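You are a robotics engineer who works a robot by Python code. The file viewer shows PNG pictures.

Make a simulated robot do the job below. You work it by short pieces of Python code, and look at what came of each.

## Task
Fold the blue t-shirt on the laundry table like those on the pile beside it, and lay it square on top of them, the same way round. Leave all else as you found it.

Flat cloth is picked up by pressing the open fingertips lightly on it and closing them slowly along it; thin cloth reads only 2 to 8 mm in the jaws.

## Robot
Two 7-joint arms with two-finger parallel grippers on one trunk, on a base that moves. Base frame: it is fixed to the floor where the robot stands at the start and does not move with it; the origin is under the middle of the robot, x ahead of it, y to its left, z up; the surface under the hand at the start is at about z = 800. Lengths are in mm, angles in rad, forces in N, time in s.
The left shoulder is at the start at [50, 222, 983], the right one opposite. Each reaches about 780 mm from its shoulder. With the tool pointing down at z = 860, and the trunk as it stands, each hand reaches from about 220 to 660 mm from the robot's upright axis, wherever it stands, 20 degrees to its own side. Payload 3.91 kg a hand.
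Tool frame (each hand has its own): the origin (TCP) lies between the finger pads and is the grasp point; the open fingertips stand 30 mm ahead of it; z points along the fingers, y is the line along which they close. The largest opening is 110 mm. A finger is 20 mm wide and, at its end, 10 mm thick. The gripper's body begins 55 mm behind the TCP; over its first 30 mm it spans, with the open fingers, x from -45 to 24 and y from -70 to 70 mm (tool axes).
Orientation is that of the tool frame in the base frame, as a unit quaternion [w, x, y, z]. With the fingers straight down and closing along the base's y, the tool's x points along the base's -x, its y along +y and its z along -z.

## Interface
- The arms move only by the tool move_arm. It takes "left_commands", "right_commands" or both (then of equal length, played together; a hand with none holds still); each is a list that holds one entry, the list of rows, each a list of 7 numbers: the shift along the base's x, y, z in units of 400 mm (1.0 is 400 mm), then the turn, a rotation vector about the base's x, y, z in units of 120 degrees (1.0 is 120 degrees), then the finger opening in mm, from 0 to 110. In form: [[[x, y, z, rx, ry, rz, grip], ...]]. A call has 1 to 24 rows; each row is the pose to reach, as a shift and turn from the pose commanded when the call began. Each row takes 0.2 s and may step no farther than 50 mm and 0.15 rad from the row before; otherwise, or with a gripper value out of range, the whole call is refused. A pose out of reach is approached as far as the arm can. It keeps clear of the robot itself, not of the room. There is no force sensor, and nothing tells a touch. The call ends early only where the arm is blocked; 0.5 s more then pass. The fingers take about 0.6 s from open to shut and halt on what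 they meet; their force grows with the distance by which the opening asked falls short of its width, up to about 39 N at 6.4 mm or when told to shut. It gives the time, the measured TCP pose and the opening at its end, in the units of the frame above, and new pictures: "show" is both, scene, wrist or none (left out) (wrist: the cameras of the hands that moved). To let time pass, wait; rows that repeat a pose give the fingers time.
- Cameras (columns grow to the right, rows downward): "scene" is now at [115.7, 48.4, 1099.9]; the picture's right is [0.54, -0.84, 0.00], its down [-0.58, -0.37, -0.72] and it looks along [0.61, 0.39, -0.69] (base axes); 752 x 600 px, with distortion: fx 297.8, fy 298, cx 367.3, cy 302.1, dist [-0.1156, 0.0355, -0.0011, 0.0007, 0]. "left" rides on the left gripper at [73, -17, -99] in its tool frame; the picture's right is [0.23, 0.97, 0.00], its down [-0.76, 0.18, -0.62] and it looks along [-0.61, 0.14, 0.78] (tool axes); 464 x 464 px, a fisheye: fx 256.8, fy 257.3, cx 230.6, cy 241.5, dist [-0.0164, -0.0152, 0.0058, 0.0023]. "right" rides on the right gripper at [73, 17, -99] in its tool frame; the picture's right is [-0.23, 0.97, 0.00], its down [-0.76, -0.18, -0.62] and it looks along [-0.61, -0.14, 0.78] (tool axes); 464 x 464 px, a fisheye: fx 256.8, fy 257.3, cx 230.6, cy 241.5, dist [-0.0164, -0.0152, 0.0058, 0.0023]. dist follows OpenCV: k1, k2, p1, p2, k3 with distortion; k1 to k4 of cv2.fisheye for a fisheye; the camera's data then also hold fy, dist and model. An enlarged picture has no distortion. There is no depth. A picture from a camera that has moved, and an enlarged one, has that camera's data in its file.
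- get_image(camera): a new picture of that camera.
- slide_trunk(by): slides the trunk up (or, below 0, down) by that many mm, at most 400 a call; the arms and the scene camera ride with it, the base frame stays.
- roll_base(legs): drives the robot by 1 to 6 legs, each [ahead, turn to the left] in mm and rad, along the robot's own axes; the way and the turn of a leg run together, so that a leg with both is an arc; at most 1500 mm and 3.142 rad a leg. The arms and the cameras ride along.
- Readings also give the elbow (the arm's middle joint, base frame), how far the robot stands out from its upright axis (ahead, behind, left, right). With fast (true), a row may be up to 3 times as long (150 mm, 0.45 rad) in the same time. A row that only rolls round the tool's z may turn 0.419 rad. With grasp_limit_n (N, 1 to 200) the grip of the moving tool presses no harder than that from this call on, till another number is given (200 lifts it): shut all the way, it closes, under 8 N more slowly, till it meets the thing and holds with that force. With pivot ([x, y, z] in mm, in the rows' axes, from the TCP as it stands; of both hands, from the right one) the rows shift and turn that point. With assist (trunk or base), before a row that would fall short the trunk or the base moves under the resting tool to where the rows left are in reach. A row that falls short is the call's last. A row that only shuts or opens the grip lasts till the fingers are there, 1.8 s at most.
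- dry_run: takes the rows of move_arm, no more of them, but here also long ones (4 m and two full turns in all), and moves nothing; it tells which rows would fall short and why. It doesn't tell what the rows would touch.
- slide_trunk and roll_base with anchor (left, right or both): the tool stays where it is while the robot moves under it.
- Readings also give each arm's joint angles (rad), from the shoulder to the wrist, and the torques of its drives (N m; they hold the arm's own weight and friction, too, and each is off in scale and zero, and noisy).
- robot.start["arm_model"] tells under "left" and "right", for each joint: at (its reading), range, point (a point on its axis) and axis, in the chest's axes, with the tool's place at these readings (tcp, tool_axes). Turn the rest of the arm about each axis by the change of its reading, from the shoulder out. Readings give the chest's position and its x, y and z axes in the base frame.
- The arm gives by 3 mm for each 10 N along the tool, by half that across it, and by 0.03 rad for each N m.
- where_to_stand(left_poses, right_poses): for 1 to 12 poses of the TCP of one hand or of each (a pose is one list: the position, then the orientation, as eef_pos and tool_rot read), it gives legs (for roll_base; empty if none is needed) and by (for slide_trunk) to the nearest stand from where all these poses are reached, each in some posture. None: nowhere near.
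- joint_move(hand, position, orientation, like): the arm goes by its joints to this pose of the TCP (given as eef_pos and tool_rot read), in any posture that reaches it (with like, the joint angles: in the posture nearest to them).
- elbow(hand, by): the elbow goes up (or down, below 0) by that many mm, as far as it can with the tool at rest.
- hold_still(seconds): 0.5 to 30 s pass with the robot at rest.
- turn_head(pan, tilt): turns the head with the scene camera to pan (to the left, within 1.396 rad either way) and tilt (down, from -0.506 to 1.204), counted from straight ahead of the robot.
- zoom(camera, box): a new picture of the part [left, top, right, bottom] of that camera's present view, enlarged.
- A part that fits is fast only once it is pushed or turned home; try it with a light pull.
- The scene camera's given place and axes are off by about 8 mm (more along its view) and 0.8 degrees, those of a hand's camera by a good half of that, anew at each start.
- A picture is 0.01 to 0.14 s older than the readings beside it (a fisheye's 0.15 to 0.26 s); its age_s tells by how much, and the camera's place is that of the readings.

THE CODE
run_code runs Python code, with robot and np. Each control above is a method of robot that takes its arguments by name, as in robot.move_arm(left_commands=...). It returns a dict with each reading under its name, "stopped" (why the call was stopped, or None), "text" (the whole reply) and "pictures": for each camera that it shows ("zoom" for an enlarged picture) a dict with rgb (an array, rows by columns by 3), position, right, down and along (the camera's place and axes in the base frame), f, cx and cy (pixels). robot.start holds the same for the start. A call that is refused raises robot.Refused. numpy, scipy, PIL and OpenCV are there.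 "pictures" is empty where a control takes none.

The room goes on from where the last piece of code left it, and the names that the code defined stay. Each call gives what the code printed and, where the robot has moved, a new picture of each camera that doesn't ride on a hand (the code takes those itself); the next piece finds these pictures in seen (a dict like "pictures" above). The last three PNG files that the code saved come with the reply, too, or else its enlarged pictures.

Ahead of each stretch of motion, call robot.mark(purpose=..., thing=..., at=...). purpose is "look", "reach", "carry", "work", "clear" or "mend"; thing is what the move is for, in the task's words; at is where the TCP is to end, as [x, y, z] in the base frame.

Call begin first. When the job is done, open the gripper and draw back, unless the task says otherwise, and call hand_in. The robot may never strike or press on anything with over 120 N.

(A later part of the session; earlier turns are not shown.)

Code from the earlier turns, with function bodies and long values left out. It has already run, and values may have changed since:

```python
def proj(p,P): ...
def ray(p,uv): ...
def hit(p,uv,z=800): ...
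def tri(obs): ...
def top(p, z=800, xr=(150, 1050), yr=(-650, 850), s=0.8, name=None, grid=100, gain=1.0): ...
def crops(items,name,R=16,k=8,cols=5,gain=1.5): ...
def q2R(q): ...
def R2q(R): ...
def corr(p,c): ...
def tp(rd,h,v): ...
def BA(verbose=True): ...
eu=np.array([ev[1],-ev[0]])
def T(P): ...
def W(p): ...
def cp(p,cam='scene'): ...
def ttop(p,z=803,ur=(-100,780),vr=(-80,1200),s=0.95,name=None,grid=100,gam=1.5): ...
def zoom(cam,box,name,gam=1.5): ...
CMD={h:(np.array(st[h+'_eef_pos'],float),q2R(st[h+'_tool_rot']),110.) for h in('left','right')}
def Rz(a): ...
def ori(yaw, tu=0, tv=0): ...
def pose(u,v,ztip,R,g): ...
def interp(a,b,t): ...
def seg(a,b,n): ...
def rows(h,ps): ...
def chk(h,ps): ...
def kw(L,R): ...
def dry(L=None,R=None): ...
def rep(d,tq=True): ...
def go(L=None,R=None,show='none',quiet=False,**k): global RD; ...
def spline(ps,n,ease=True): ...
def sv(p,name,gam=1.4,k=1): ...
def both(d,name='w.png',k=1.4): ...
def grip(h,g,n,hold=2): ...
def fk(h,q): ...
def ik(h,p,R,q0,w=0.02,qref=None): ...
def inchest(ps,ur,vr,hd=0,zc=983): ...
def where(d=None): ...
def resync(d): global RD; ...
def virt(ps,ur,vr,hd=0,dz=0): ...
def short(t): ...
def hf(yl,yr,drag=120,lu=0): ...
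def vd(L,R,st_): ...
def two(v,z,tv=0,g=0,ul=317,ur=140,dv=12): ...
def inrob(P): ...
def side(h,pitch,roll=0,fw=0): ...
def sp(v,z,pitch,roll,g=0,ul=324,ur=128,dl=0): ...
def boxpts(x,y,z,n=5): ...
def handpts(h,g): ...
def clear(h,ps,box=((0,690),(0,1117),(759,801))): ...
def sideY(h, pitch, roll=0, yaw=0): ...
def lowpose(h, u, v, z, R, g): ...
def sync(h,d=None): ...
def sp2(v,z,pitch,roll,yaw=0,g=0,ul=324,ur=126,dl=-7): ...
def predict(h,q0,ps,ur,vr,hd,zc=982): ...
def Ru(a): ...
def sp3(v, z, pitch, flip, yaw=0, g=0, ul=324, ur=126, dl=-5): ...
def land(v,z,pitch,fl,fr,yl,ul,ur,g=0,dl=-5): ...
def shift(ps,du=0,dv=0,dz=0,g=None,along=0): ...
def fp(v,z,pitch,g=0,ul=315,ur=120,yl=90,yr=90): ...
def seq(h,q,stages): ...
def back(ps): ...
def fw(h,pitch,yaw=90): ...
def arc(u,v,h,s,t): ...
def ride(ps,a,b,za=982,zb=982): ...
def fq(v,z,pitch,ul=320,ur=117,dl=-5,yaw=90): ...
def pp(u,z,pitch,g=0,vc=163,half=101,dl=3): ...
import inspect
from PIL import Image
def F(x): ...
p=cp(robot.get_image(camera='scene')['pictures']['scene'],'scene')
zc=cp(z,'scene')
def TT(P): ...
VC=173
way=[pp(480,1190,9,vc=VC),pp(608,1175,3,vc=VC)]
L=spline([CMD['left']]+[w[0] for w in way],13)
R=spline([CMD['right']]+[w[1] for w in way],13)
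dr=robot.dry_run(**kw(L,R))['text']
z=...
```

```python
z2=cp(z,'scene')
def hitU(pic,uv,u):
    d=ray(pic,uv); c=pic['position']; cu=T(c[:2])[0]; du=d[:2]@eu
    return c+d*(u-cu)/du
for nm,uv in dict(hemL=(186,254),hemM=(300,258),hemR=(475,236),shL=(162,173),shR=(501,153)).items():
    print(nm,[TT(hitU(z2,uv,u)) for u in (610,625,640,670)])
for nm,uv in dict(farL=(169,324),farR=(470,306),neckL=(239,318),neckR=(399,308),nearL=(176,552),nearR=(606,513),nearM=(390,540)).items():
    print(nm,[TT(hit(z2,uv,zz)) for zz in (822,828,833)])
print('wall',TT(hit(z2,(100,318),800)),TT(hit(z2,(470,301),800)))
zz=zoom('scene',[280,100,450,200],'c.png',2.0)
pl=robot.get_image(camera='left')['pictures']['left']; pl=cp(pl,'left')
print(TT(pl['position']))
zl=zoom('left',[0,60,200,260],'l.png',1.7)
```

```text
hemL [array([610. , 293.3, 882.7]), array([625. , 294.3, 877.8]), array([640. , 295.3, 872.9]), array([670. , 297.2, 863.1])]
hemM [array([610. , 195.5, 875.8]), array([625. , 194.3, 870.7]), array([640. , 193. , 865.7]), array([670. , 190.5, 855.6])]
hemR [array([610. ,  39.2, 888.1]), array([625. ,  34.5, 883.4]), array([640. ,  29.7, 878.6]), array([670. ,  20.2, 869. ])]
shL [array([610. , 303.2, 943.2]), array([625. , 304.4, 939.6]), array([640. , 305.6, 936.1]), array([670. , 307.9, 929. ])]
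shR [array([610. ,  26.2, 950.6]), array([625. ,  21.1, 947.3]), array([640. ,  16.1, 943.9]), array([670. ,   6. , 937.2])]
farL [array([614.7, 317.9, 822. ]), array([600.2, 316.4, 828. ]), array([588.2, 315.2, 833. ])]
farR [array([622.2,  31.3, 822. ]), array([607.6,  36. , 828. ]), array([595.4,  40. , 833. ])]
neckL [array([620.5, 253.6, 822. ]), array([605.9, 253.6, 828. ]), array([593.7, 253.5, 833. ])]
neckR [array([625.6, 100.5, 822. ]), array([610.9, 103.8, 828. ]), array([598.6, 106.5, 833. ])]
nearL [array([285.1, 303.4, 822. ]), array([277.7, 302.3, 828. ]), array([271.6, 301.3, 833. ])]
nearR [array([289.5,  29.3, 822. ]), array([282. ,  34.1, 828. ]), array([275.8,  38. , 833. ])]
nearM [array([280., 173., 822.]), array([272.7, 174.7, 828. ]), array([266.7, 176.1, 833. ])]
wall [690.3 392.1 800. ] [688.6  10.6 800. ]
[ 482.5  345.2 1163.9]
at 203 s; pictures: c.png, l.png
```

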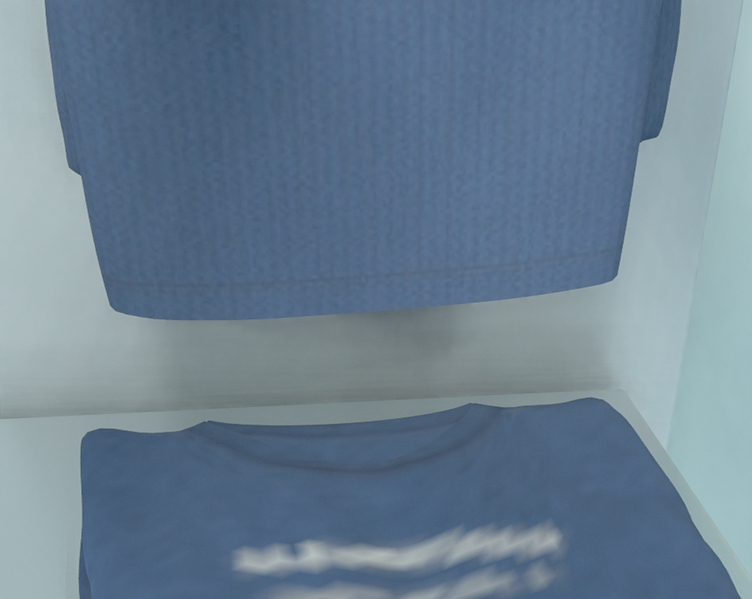

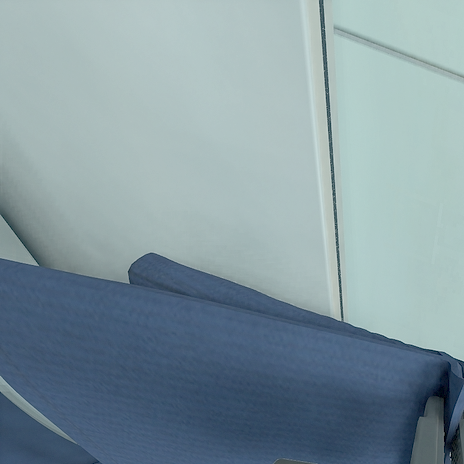

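```python
z3=cp(zz,'scene'); zl_=cp(zl,'left')
print('table corner',TT(hit(z3,(625,391),800)))
for nm,uv in dict(farL=(84,432),farR=(604,400),neckL=(208,422),neckR=(472,404)).items():
    print(nm,[TT(hit(z3,uv,q)) for q in (822,828,833)])
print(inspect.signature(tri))
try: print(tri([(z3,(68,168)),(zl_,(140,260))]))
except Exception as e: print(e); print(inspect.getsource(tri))
def ppy(u,z,pitch,g=0,yaw=3.6,vc=None):
    if vc is None: vc=169+(u-304)*np.tan(np.radians(3.6))
    c=np.r_[W([u,vc,z])]; Q=Rz(np.radians(yaw))
    return tuple((c+Q@(p-c),Q@R,gg) for p,R,gg in pp(u,z,pitch,g,vc=vc))
w1=[ppy(604,1140,3,yaw=3.0),ppy(545,1092,6),ppy(447,1000,15)]
w2=[ppy(362,920,22),ppy(322,880,26),ppy(303,856,28)]
L=spline([CMD['left']]+[w[0] for w in w1],15); R=spline([CMD['right']]+[w[1] for w in w1],15)
L2=spline([L[-1]]+[w[0] for w in w2],9); R2=spline([R[-1]]+[w[1] for w in w2],9)
print(chk('left',L),chk('right',R))
print(robot.dry_run(**kw(L+L2,R+R2))['text'][:600])
PILE=((268,612),(28,320),(800,834))
for w in w2+[ppy(303,856,28,25),ppy(255,872,34,25)]:
    print([ (clear(h,x),clear(h,x,PILE)) for h,x in zip(('left','right'),w)])
```

```text
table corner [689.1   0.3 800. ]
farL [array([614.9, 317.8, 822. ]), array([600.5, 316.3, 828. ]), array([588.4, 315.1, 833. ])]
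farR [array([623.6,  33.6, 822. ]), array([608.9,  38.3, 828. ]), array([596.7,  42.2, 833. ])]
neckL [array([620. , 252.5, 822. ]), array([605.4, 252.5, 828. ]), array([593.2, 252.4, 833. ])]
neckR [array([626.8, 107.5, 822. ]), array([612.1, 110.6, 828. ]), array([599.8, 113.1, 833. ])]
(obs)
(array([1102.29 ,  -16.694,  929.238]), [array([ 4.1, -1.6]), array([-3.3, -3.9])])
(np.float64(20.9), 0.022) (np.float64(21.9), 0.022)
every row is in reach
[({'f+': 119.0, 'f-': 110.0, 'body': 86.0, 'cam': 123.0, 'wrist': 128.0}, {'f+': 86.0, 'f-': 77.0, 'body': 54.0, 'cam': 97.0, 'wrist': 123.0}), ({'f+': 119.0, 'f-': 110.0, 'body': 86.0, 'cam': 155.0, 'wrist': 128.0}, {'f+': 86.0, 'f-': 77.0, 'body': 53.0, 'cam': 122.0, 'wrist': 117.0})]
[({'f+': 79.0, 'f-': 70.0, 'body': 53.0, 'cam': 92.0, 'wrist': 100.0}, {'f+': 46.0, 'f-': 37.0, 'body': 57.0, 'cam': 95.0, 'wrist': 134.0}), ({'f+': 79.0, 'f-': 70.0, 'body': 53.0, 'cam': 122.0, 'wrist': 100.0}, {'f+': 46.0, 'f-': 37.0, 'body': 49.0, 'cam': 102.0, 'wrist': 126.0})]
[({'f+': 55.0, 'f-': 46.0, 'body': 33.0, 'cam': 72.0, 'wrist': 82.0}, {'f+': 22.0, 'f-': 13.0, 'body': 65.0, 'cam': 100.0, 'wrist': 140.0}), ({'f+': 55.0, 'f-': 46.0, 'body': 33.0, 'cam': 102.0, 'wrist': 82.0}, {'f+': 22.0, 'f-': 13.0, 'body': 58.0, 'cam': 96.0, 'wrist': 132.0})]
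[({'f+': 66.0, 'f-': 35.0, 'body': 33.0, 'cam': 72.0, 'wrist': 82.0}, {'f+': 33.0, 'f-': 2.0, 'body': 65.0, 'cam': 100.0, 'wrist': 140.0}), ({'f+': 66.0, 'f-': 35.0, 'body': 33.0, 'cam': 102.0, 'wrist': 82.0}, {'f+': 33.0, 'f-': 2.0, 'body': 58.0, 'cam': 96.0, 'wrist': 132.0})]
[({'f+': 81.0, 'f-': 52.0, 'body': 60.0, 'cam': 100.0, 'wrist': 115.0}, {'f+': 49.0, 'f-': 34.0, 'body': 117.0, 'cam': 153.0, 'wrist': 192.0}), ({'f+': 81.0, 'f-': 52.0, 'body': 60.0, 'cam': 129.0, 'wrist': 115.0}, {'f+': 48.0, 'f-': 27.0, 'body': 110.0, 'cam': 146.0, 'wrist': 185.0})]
at 203 s; pictures: scene
```

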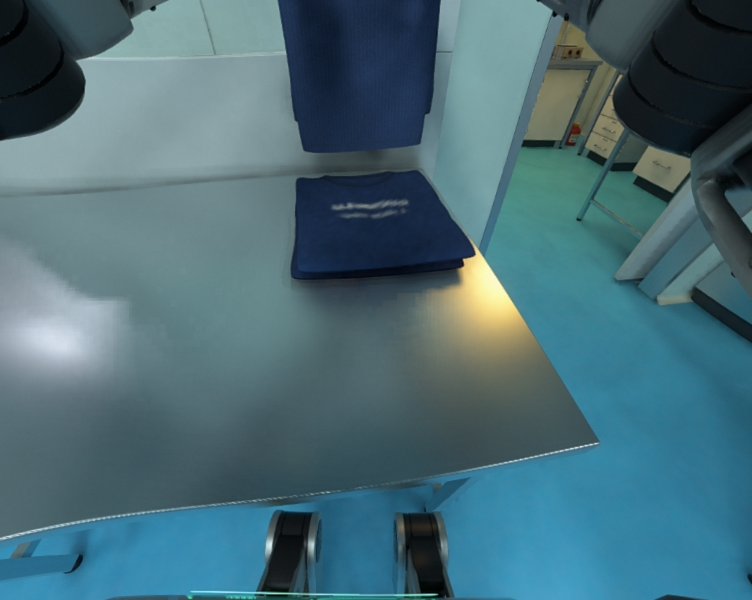

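```python
robot.mark(purpose='carry',thing='blue t-shirt',at=[float(x) for x in (L2[-1][0]+R2[-1][0])/2])
d=go(L,R,show='both')
P2={k:cp(v,k) for k,v in d['pictures'].items()}
im=np.hstack([d['pictures']['left']['rgb'],d['pictures']['right']['rgb']])
Image.fromarray(np.clip(255*(im/255.)**(1/1.6),0,255).astype(np.uint8)).resize((1392,696)).save('w.png')
z=zoom('scene',[250,80,510,300],'c.png',1.9)
```

```text
left tip [ 441.5  279.5 1000. ] err [-2.2  0.1 -0. ] g 7.6 elbow [ 183.  546. 1085.] q [1.953, 0.374, -1.773, 1.756, 0.593, -1.497, 0.099] tq [12.37, 0.98, 5.27, -2.99, -1.53, -0.26, -0.07]
right tip [ 451.9   76.5 1001.1] err [-1.2 -0.9  1.1] g 7.2 elbow [  50. -150. 1045.] q [1.876, 0.705, -1.719, 1.772, -2.567, 0.883, -0.225] tq [13.46, -0.14, 6.13, -3.37, -0.64, 0.23, 0.09]
t 206.7 stopped None chest [277.0, -215.8, 981.0] base [275.3, -217.7, 0.071]
at 207 s; pictures: scene, w.png, c.png
```

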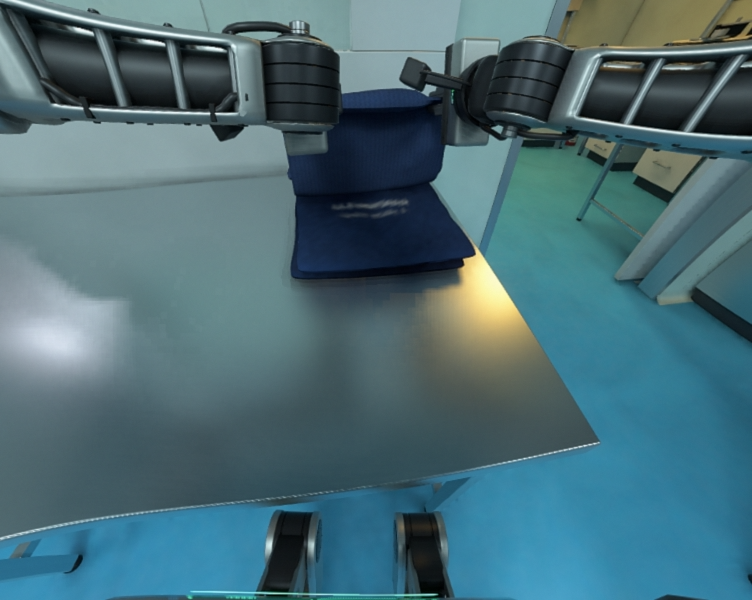

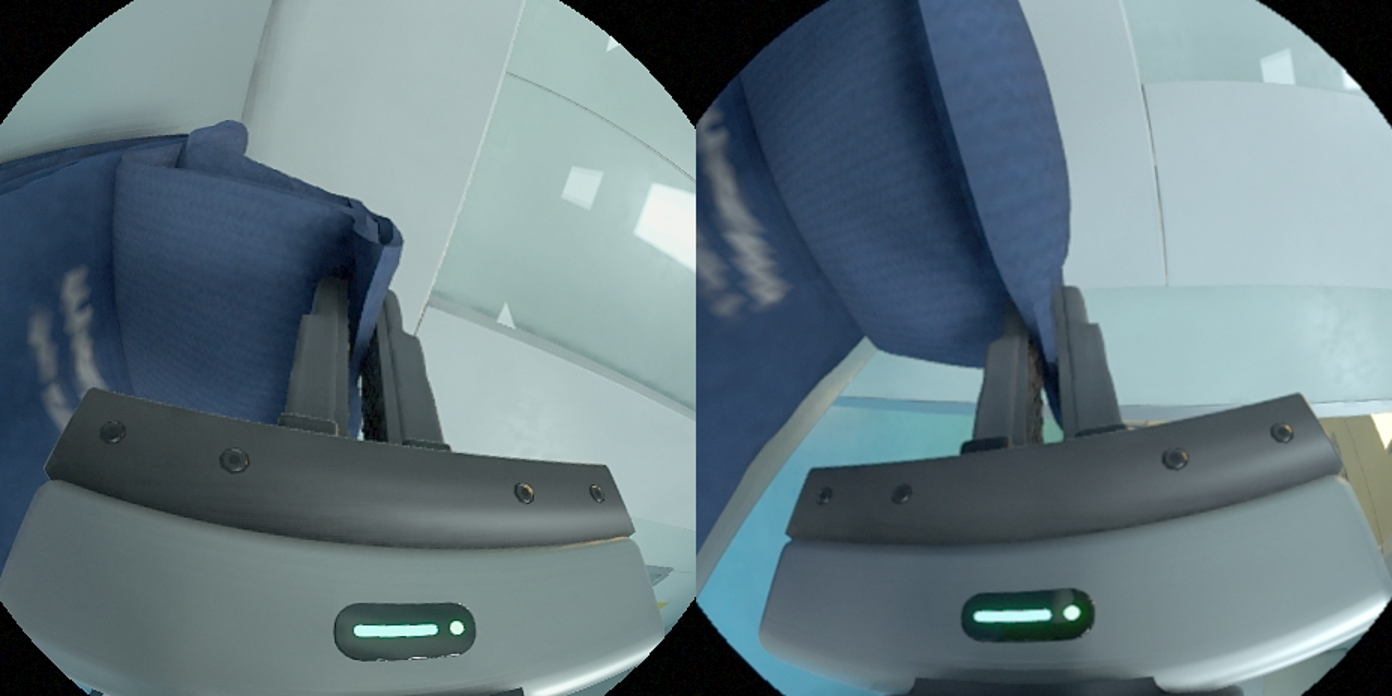

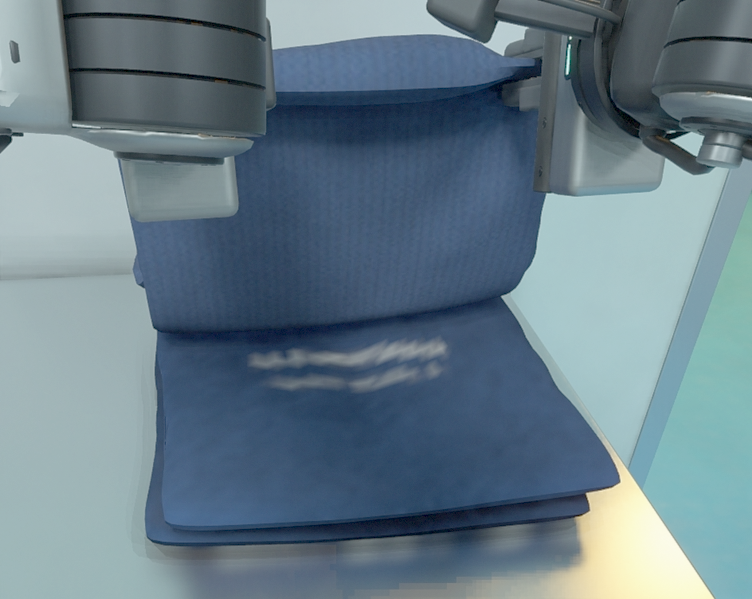

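```python
zl=zoom('left',[50,50,200,200],'l.png',1.9)
zl_=cp(zl,'left'); z4=cp(z,'scene')
for nm,uv in dict(bellyL=(157,330),bellyM=(330,322),bellyR=(505,294)).items():
    print(nm,[TT(hit(z4,uv,q)) for q in (828,835,842)])
ttop(P2['left'],832,(400,700),(150,400),3,'a.png',50,1.9)
```

```text
bellyL [array([513.5, 314.3, 828. ]), array([498.8, 312.7, 835. ]), array([484.1, 311.1, 842. ])]
bellyM [array([510.9, 179.7, 828. ]), array([496.3, 181.5, 835. ]), array([481.7, 183.3, 842. ])]
bellyR [array([544.3,  27.1, 828. ]), array([528.8,  32.9, 835. ]), array([513.3,  38.7, 842. ])]
at 207 s; pictures: l.png, a.png
```

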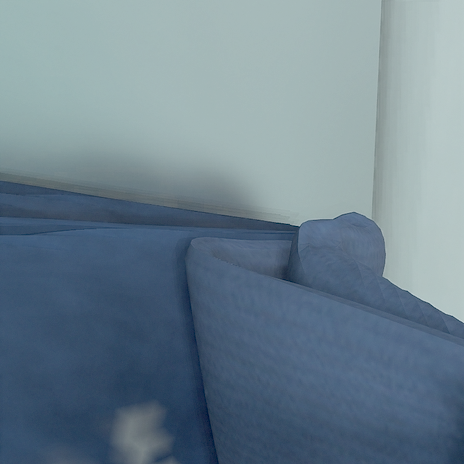

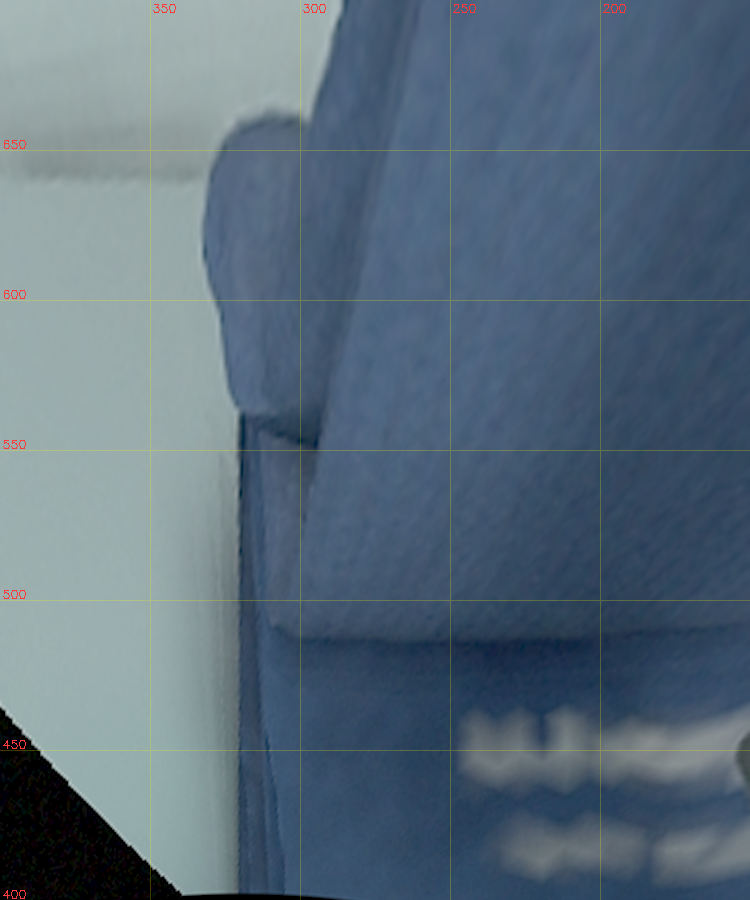

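```python
d=go(L2,R2,show='both')
P3={k:cp(v,k) for k,v in d['pictures'].items()}
im=np.hstack([d['pictures']['left']['rgb'],d['pictures']['right']['rgb']])
Image.fromarray(np.clip(255*(im/255.)**(1/1.6),0,255).astype(np.uint8)).resize((1392,696)).save('w.png')
z=zoom('scene',[250,110,510,320],'c.png',1.9)
```

```text
left tip [297.8 269.9 856.3] err [-1.8 -0.4  0.3] g 7.2 elbow [ 197.  521. 1031.] q [1.752, 0.286, -1.806, 2.161, 0.66, -1.852, 0.456] tq [10.89, 1.74, 4.57, -0.61, -0.9, -0.44, -0.14]
right tip [309.3  68.1 856.9] err [-0.  -0.1  0.9] g 7.2 elbow [  -6. -203. 1008.] q [1.751, 0.974, -1.857, 2.32, -2.697, 1.105, -0.049] tq [10.38, -0.5, 5.55, -1.36, -0.52, 0.28, 0.13]
t 209.4 stopped None chest [277.1, -215.8, 981.1] base [275.3, -217.7, 0.071]
at 210 s; pictures: scene, w.png, c.png
```

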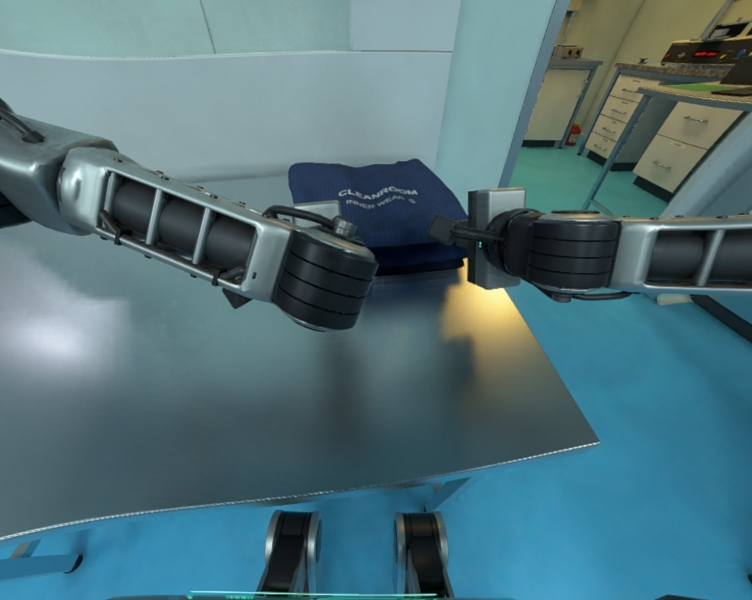

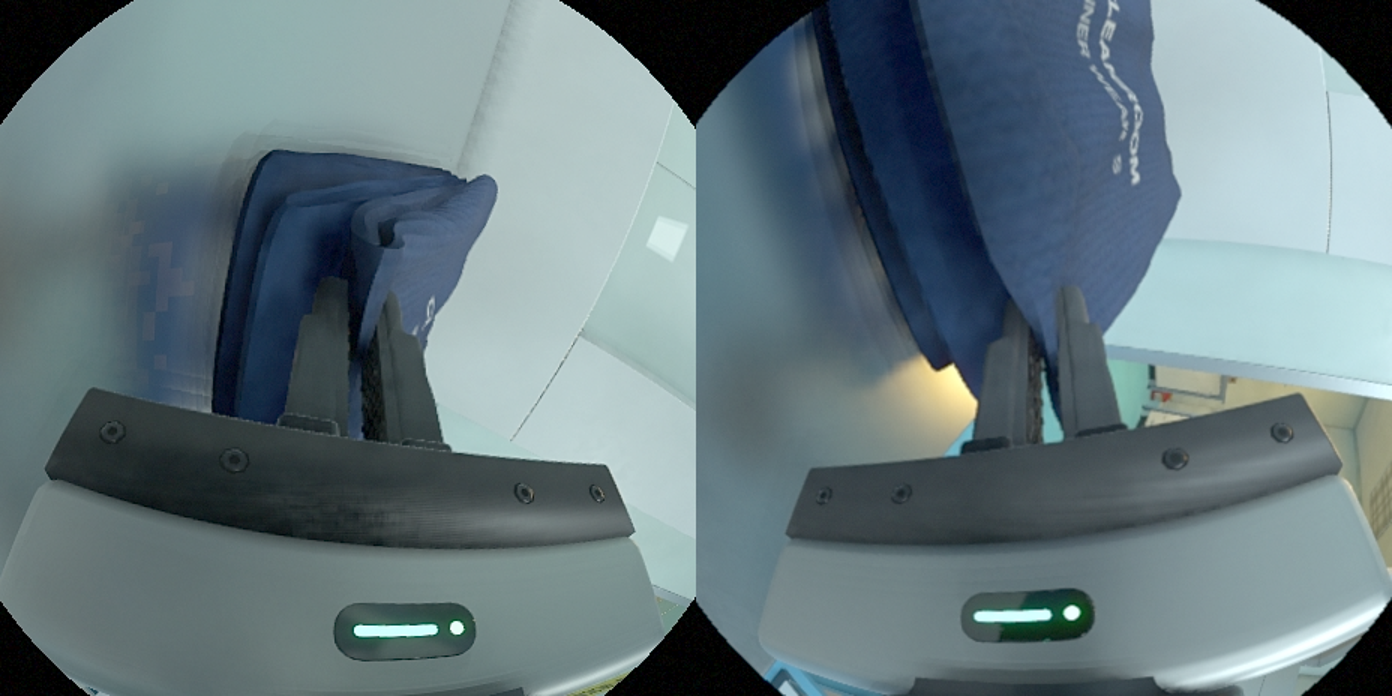

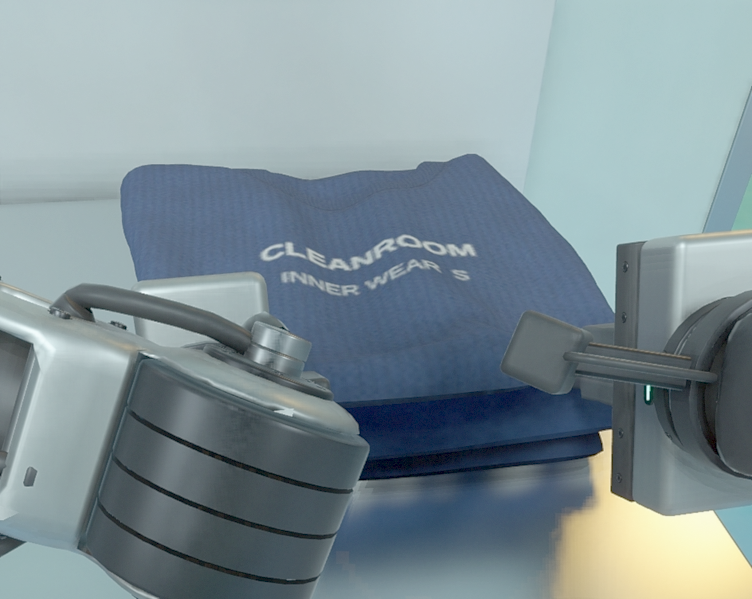

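```python
z5=cp(z,'scene')
zl=zoom('left',[130,80,350,300],'l.png',1.9); zl_=cp(zl,'left')
zr=zoom('right',[50,0,350,300],'r.png',1.9); zr_=cp(zr,'right')
for nm,uv in dict(fold1=(345,403),fold2=(500,389)).items():
    print(nm,[TT(hit(z5,uv,q)) for q in (855,862,870)])
for nm,uv in dict(shL=(128,172),shR=(474,155)).items():
    print(nm,[TT(hit(z5,uv,q)) for q in (850,860,870,880)])
for uv in [(148,0),(165,80),(185,160)]:
    print('right cam fold',[TT(hit(P3['right'],uv,q)) for q in (855,862,870)])
a=ppy(303,856,28,24)
wb=[ppy(280,866,30,24),ppy(255,884,33,26),ppy(245,940,36,30)]
L=[ppy(303,857,28,14)[0],ppy(303,858,28,24)[0]]; R=[ppy(303,857,28,14)[1],ppy(303,858,28,24)[1]]
L+=spline([L[-1]]+[w[0] for w in wb],7); R+=spline([R[-1]]+[w[1] for w in wb],7)
print(robot.dry_run(**kw(L,R))['text'][:800])
```

```text
fold1 [array([281.4, 199.3, 855. ]), array([271.7, 200.8, 862. ]), array([260.7, 202.5, 870. ])]
fold2 [array([283.6, 115.8, 855. ]), array([273.8, 119.6, 862. ]), array([262.7, 124. , 870. ])]
shL [array([618.8, 326.2, 850. ]), array([591.8, 323.2, 860. ]), array([564.8, 320.2, 870. ]), array([537.7, 317.2, 880. ])]
shR [array([622.4,  41.6, 850. ]), array([595.3,  50. , 860. ]), array([568.1,  58.3, 870. ]), array([540.9,  66.7, 880. ])]
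right cam fold [array([286.4, 188.4, 855. ]), array([278.3, 183.7, 862. ]), array([269.1, 178.2, 870. ])]
right cam fold [array([284.6, 145.8, 855. ]), array([276.7, 144.9, 862. ]), array([267.6, 143.8, 870. ])]
right cam fold [array([283.4, 107.4, 855. ]), array([275.6, 110. , 862. ]), array([266.7, 112.9, 870. ])]
every row is in reach
at 210 s; pictures: scene, l.png, r.png
```

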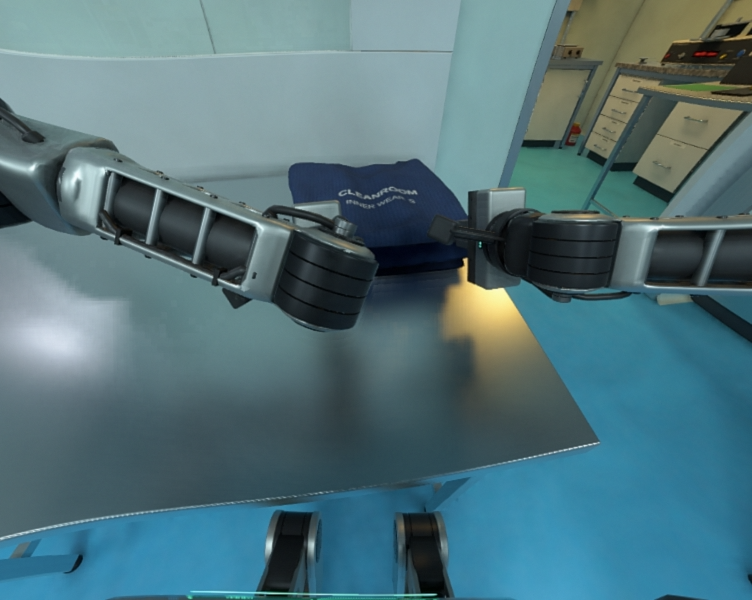

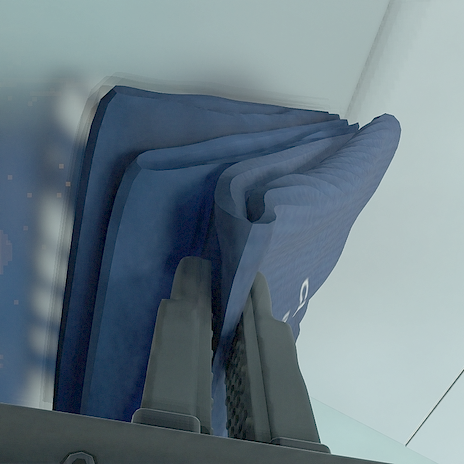

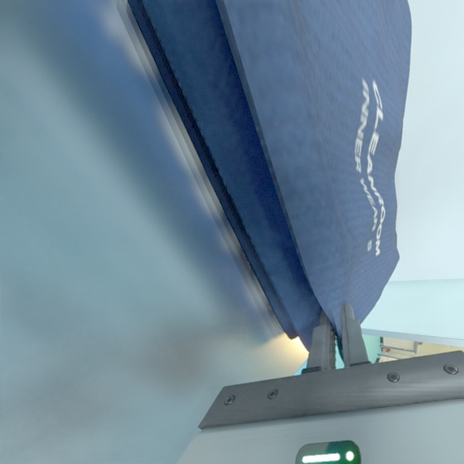

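```python
L=[ppy(303,857,28,16)[0],ppy(302,858,28,24)[0]]; R=[ppy(303,857,28,16)[1],ppy(302,858,28,24)[1]]
wb=[ppy(280,860,29,25),ppy(256,872,32,27),ppy(246,920,35,30),ppy(275,1030,36,30)]
L+=spline([L[-1]]+[w[0] for w in wb],12); R+=spline([R[-1]]+[w[1] for w in wb],12)
print(chk('left',L),chk('right',R))
for a,b in zip(L[:7],R[:7]): print(clear('left',a,PILE),clear('right',b,PILE))
dr=robot.dry_run(**kw(L,R))['text']; print(dr[:600])
if dr.startswith('every'):
    robot.mark(purpose='clear',thing='blue t-shirt',at=[float(x) for x in (L[-1][0]+R[-1][0])/2])
    d=go(L,R,show='both')
    P4={k:cp(v,k) for k,v in d['pictures'].items()}
    im=np.hstack([d['pictures']['left']['rgb'],d['pictures']['right']['rgb']])
    Image.fromarray(np.clip(255*(im/255.)**(1/1.6),0,255).astype(np.uint8)).resize((1392,696)).save('w.png')
    z=zoom('scene',[265,130,495,310],'c.png',1.9)
```

```text
(np.float64(22.5), 0.038) (np.float64(22.5), 0.038)
{'f+': 30.0, 'f-': 7.0, 'body': 66.0, 'cam': 101.0, 'wrist': 140.0} {'f+': 30.0, 'f-': 7.0, 'body': 58.0, 'cam': 97.0, 'wrist': 133.0}
{'f+': 35.0, 'f-': 5.0, 'body': 67.0, 'cam': 102.0, 'wrist': 142.0} {'f+': 35.0, 'f-': 5.0, 'body': 59.0, 'cam': 99.0, 'wrist': 134.0}
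{'f+': 35.0, 'f-': 5.0, 'body': 78.0, 'cam': 114.0, 'wrist': 153.0} {'f+': 35.0, 'f-': 5.0, 'body': 70.0, 'cam': 108.0, 'wrist': 145.0}
{'f+': 38.0, 'f-': 10.0, 'body': 93.0, 'cam': 128.0, 'wrist': 168.0} {'f+': 38.0, 'f-': 7.0, 'body': 85.0, 'cam': 122.0, 'wrist': 160.0}
{'f+': 47.0, 'f-': 29.0, 'body': 112.0, 'cam': 148.0, 'wrist': 187.0} {'f+': 47.0, 'f-': 22.0, 'body': 105.0, 'cam': 141.0, 'wrist': 180.0}
{'f+': 63.0, 'f-': 44.0, 'body': 127.0, 'cam': 162.0, 'wrist': 202.0} {'f+': 62.0, 'f-': 38.0, 'body': 119.0, 'cam': 156.0, 'wrist': 194.0}
{'f+': 85.0, 'f-': 64.0, 'body': 143.0, 'cam': 178.0, 'wrist': 219.0} {'f+': 84.0, 'f-': 58.0, 'body': 136.0, 'cam': 175.0, 'wrist': 211.0}
every row is in reach
left tip [ 271.5  267.9 1030.1] err [-0.1 -0.3  0.1] g 29.4 elbow [ 130.  543. 1173.] q [2.293, 0.326, -1.611, 1.988, 1.365, -1.714, 0.215] tq [9.16, 2.51, 3.93, -4.03, -1.31, -0.35, -0.05]
right tip [ 278.5   66.1 1031.2] err [-2.8 -0.9  1.2] g 29.2 elbow [ -35. -196. 1094.] q [2.204, 0.946, -1.599, 2.159, -1.817, 1.292, -0.466] tq [9.3, -2.25, 5.05, -4.51, -0.56, -0.07, 0.14]
t 212.9 stopped None chest [277.0, -215.9, 981.7] base [275.3, -217.7, 0.071]
at 213 s; pictures: scene, w.png, c.png
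```

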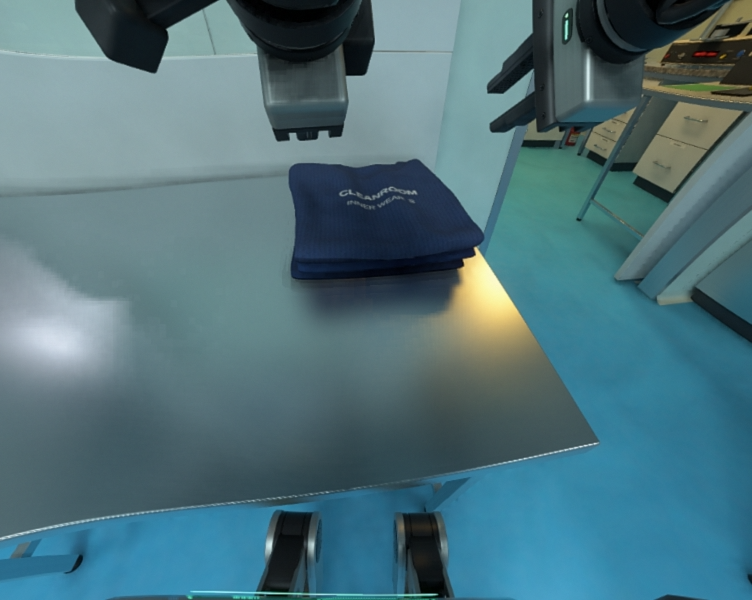

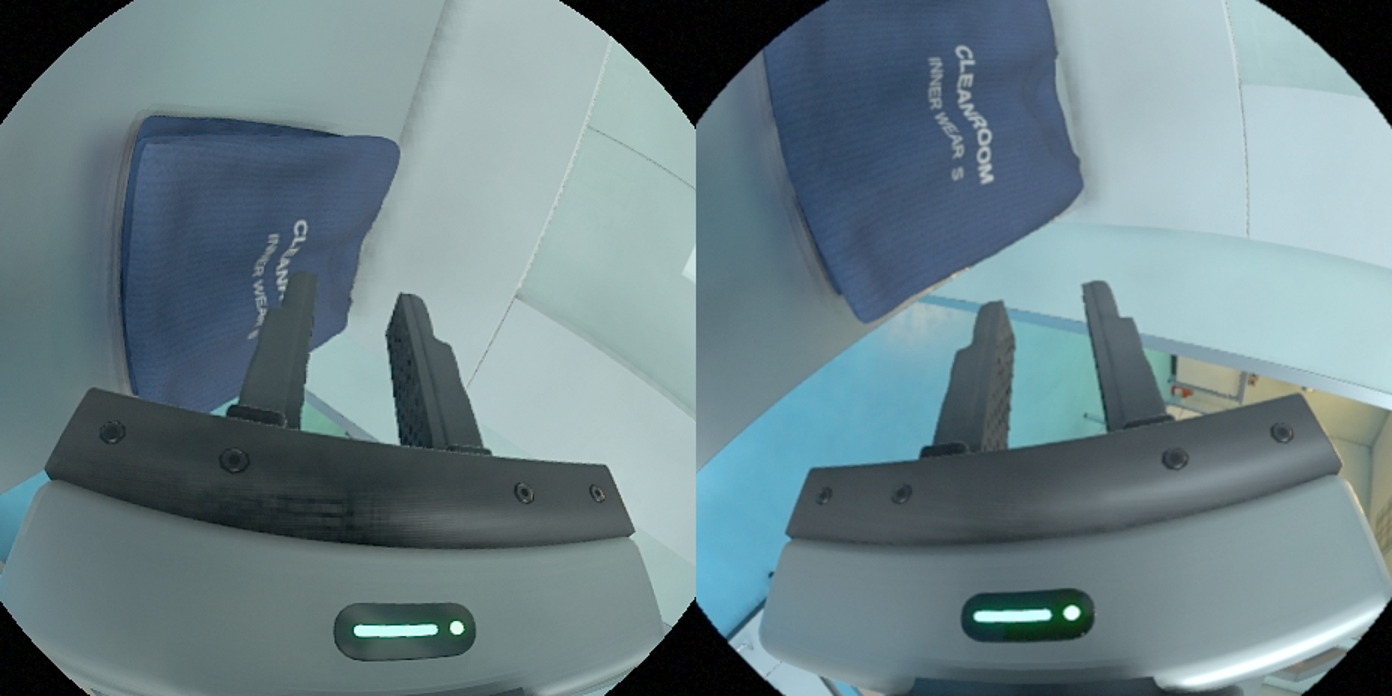

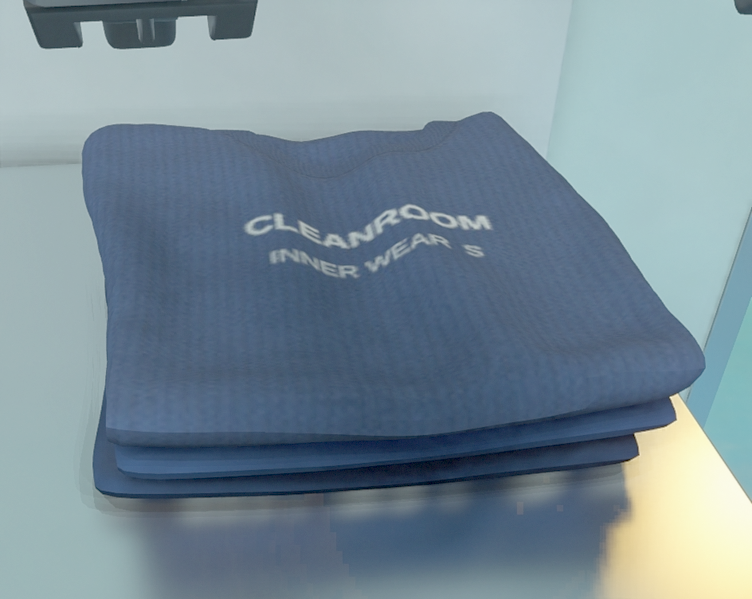

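```python
z6=cp(z,'scene')
zl=zoom('left',[70,60,290,280],'l.png',1.9); zl_=cp(zl,'left')
zr=zoom('right',[30,0,280,250],'r.png',1.9); zr_=cp(zr,'right')
for nm,uv in dict(topNearL=(117,471),topNearR=(676,420),lowL=(95,490),lowR=(637,457)).items():
    print(nm,[TT(hit(z6,uv,q)) for q in (812,822,828)])
ims=[ttop(P4[k],852,(230,680),(-10,360),1.3,None,50,1.9) for k in('left','right','scene')]
Image.fromarray(np.hstack(ims)).save('a.png')
```

```text
topNearL [array([296.8, 305.7, 812. ]), array([284.5, 303.8, 822. ]), array([277.1, 302.6, 828. ])]
topNearR [array([301.5,  20.6, 812. ]), array([289.1,  28.6, 822. ]), array([281.6,  33.4, 828. ])]
lowL [array([284.1, 315.6, 812. ]), array([272.2, 313.3, 822. ]), array([265.1, 312. , 828. ])]
lowR [array([275.1,  51.7, 812. ]), array([263.6,  58.6, 822. ]), array([256.7,  62.7, 828. ])]
at 213 s; pictures: l.png, r.png, a.png
```

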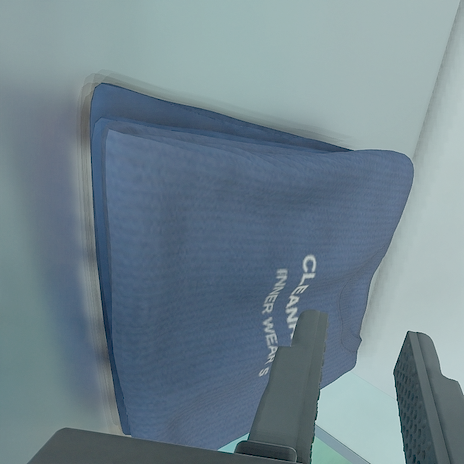

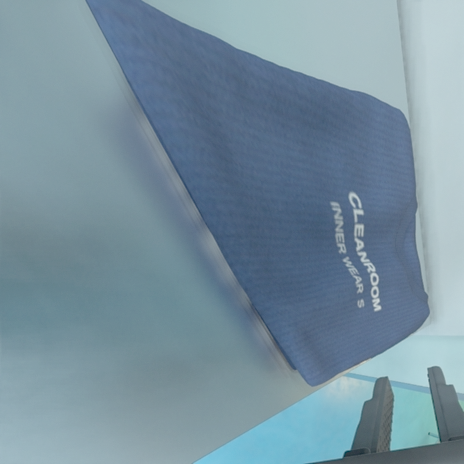

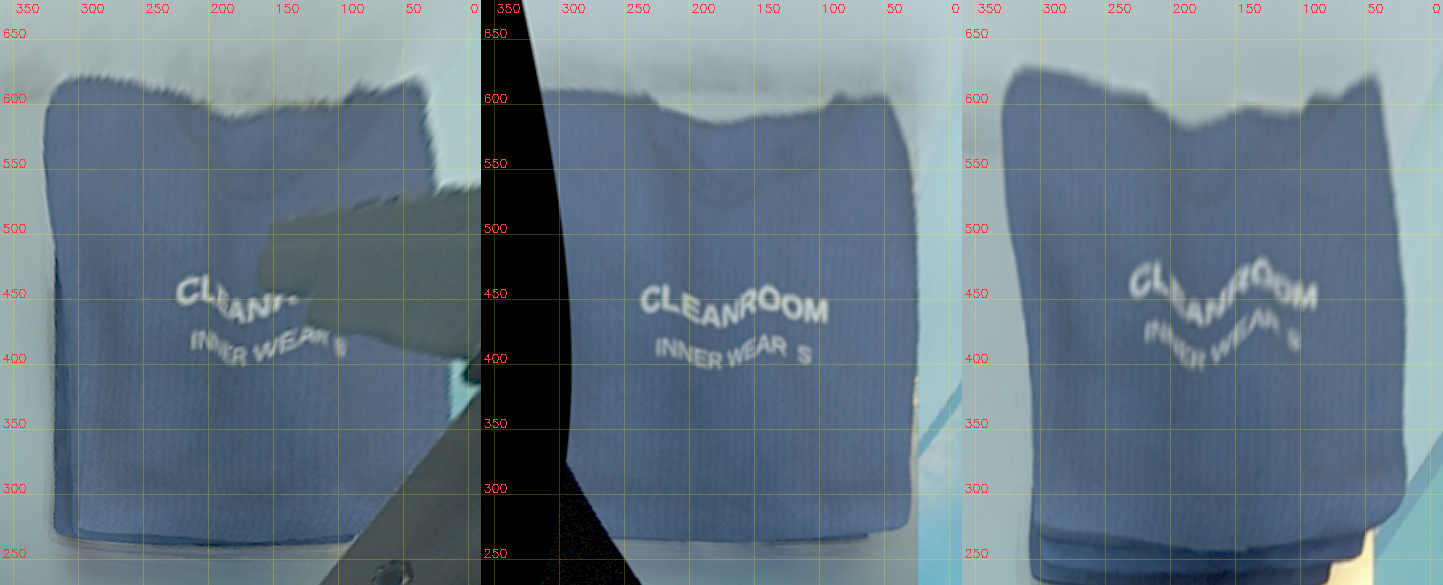

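```python
obs=dict(nearL=[(z6,(106,433)),(zl_,(108,130))],
 nearR=[(z6,(700,382)),(zr_,(311,385))],
 farL=[(z6,(92,131)),(zl_,(409,159)),(zr_,(403,113))],
 farR=[(z6,(492,112)),(zl_,(360,339)),(zr_,(429,311))],
 C=[(z6,(257,224)),(zl_,(310,261)),(zr_,(355,198))],
 M=[(z6,(478,222)),(zr_,(375,303))],
 S=[(z6,(473,251)),(zr_,(360,303)),(zl_,(263,371))],
 I=[(z6,(273,257)),(zl_,(282,271)),(zr_,(335,204))],
 O1=[(z6,(412,212)),(zr_,(374,276))])
for k,o in obs.items():
    P,res=tri(o); print(k,TT(P),np.round(res,1).tolist())
zoom('scene',[275,145,365,215],'c.png',2.2)
zoom('scene',[370,145,500,275],'b.png',2.2)
zoom('left',[190,70,290,170],'l.png',2.2)
```

```text
nearL [271.9 301.  855. ] [[4.5, -2.8], [-2.9, -5.3]]
nearR [274.9  33.8 854.8] [[-3.2, -0.1], [0.1, 1.0]]
farL [574.9 321.6 866.1] [[-2.5, 1.9], [0.6, 2.1], [-0.1, 0.3]]
farR [674.6  37.8 820.5] [[-19.2, 15.3], [-1.7, 7.5], [3.2, 0.2]]
C [436.4 224.8 866.9] [[-1.2, -3.2], [-1.6, -0.8], [0.3, 1.1]]
M [422.9 104.2 866.7] [[-3.6, -1.7], [-0.4, 1.5]]
S [397.6 111.2 863.6] [[-0.7, -3.1], [0.6, 0.5], [-2.1, -0.8]]
I [402.4 218.3 864.8] [[0.3, -3.9], [-2.1, -1.7], [0.3, 0.8]]
O1 [431.8 139.5 870.3] [[-2.7, -1.7], [-0.4, 1.3]]
at 213 s; pictures: c.png, b.png, l.png
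```

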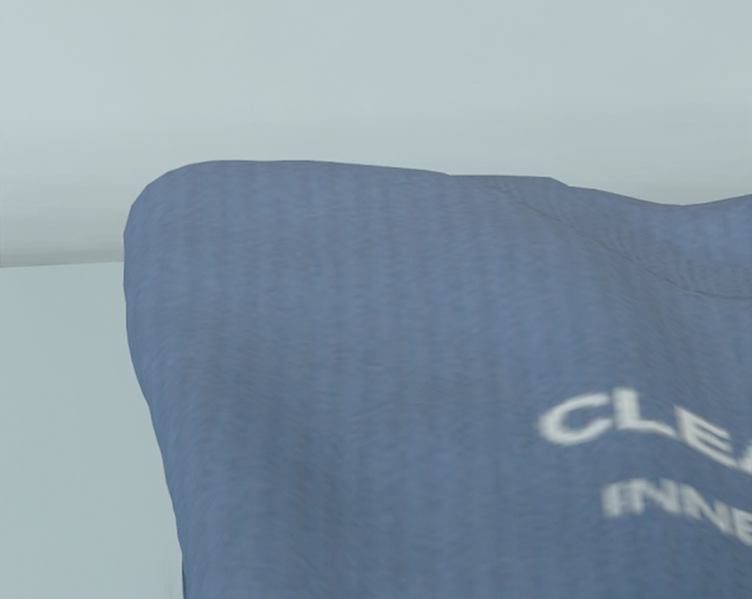

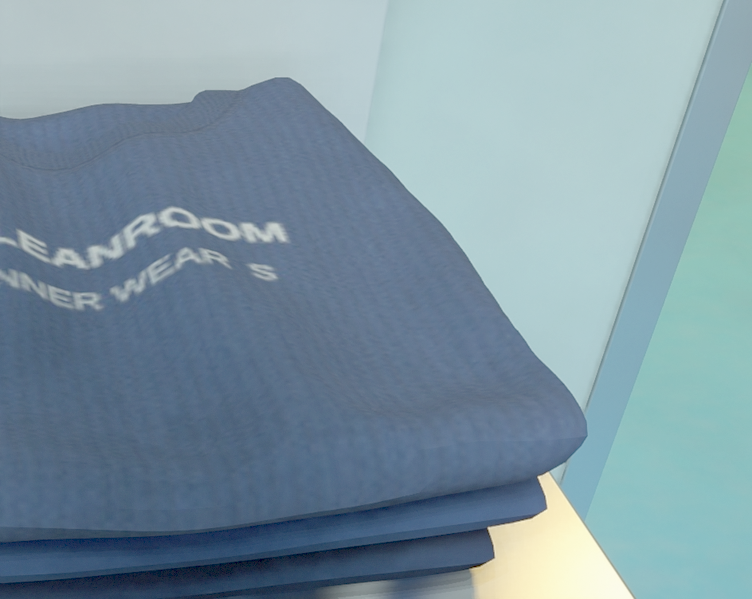

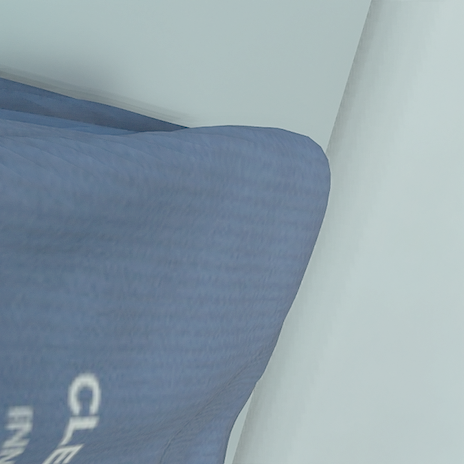

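Request:
hand_in()

```text
Handed in.
```

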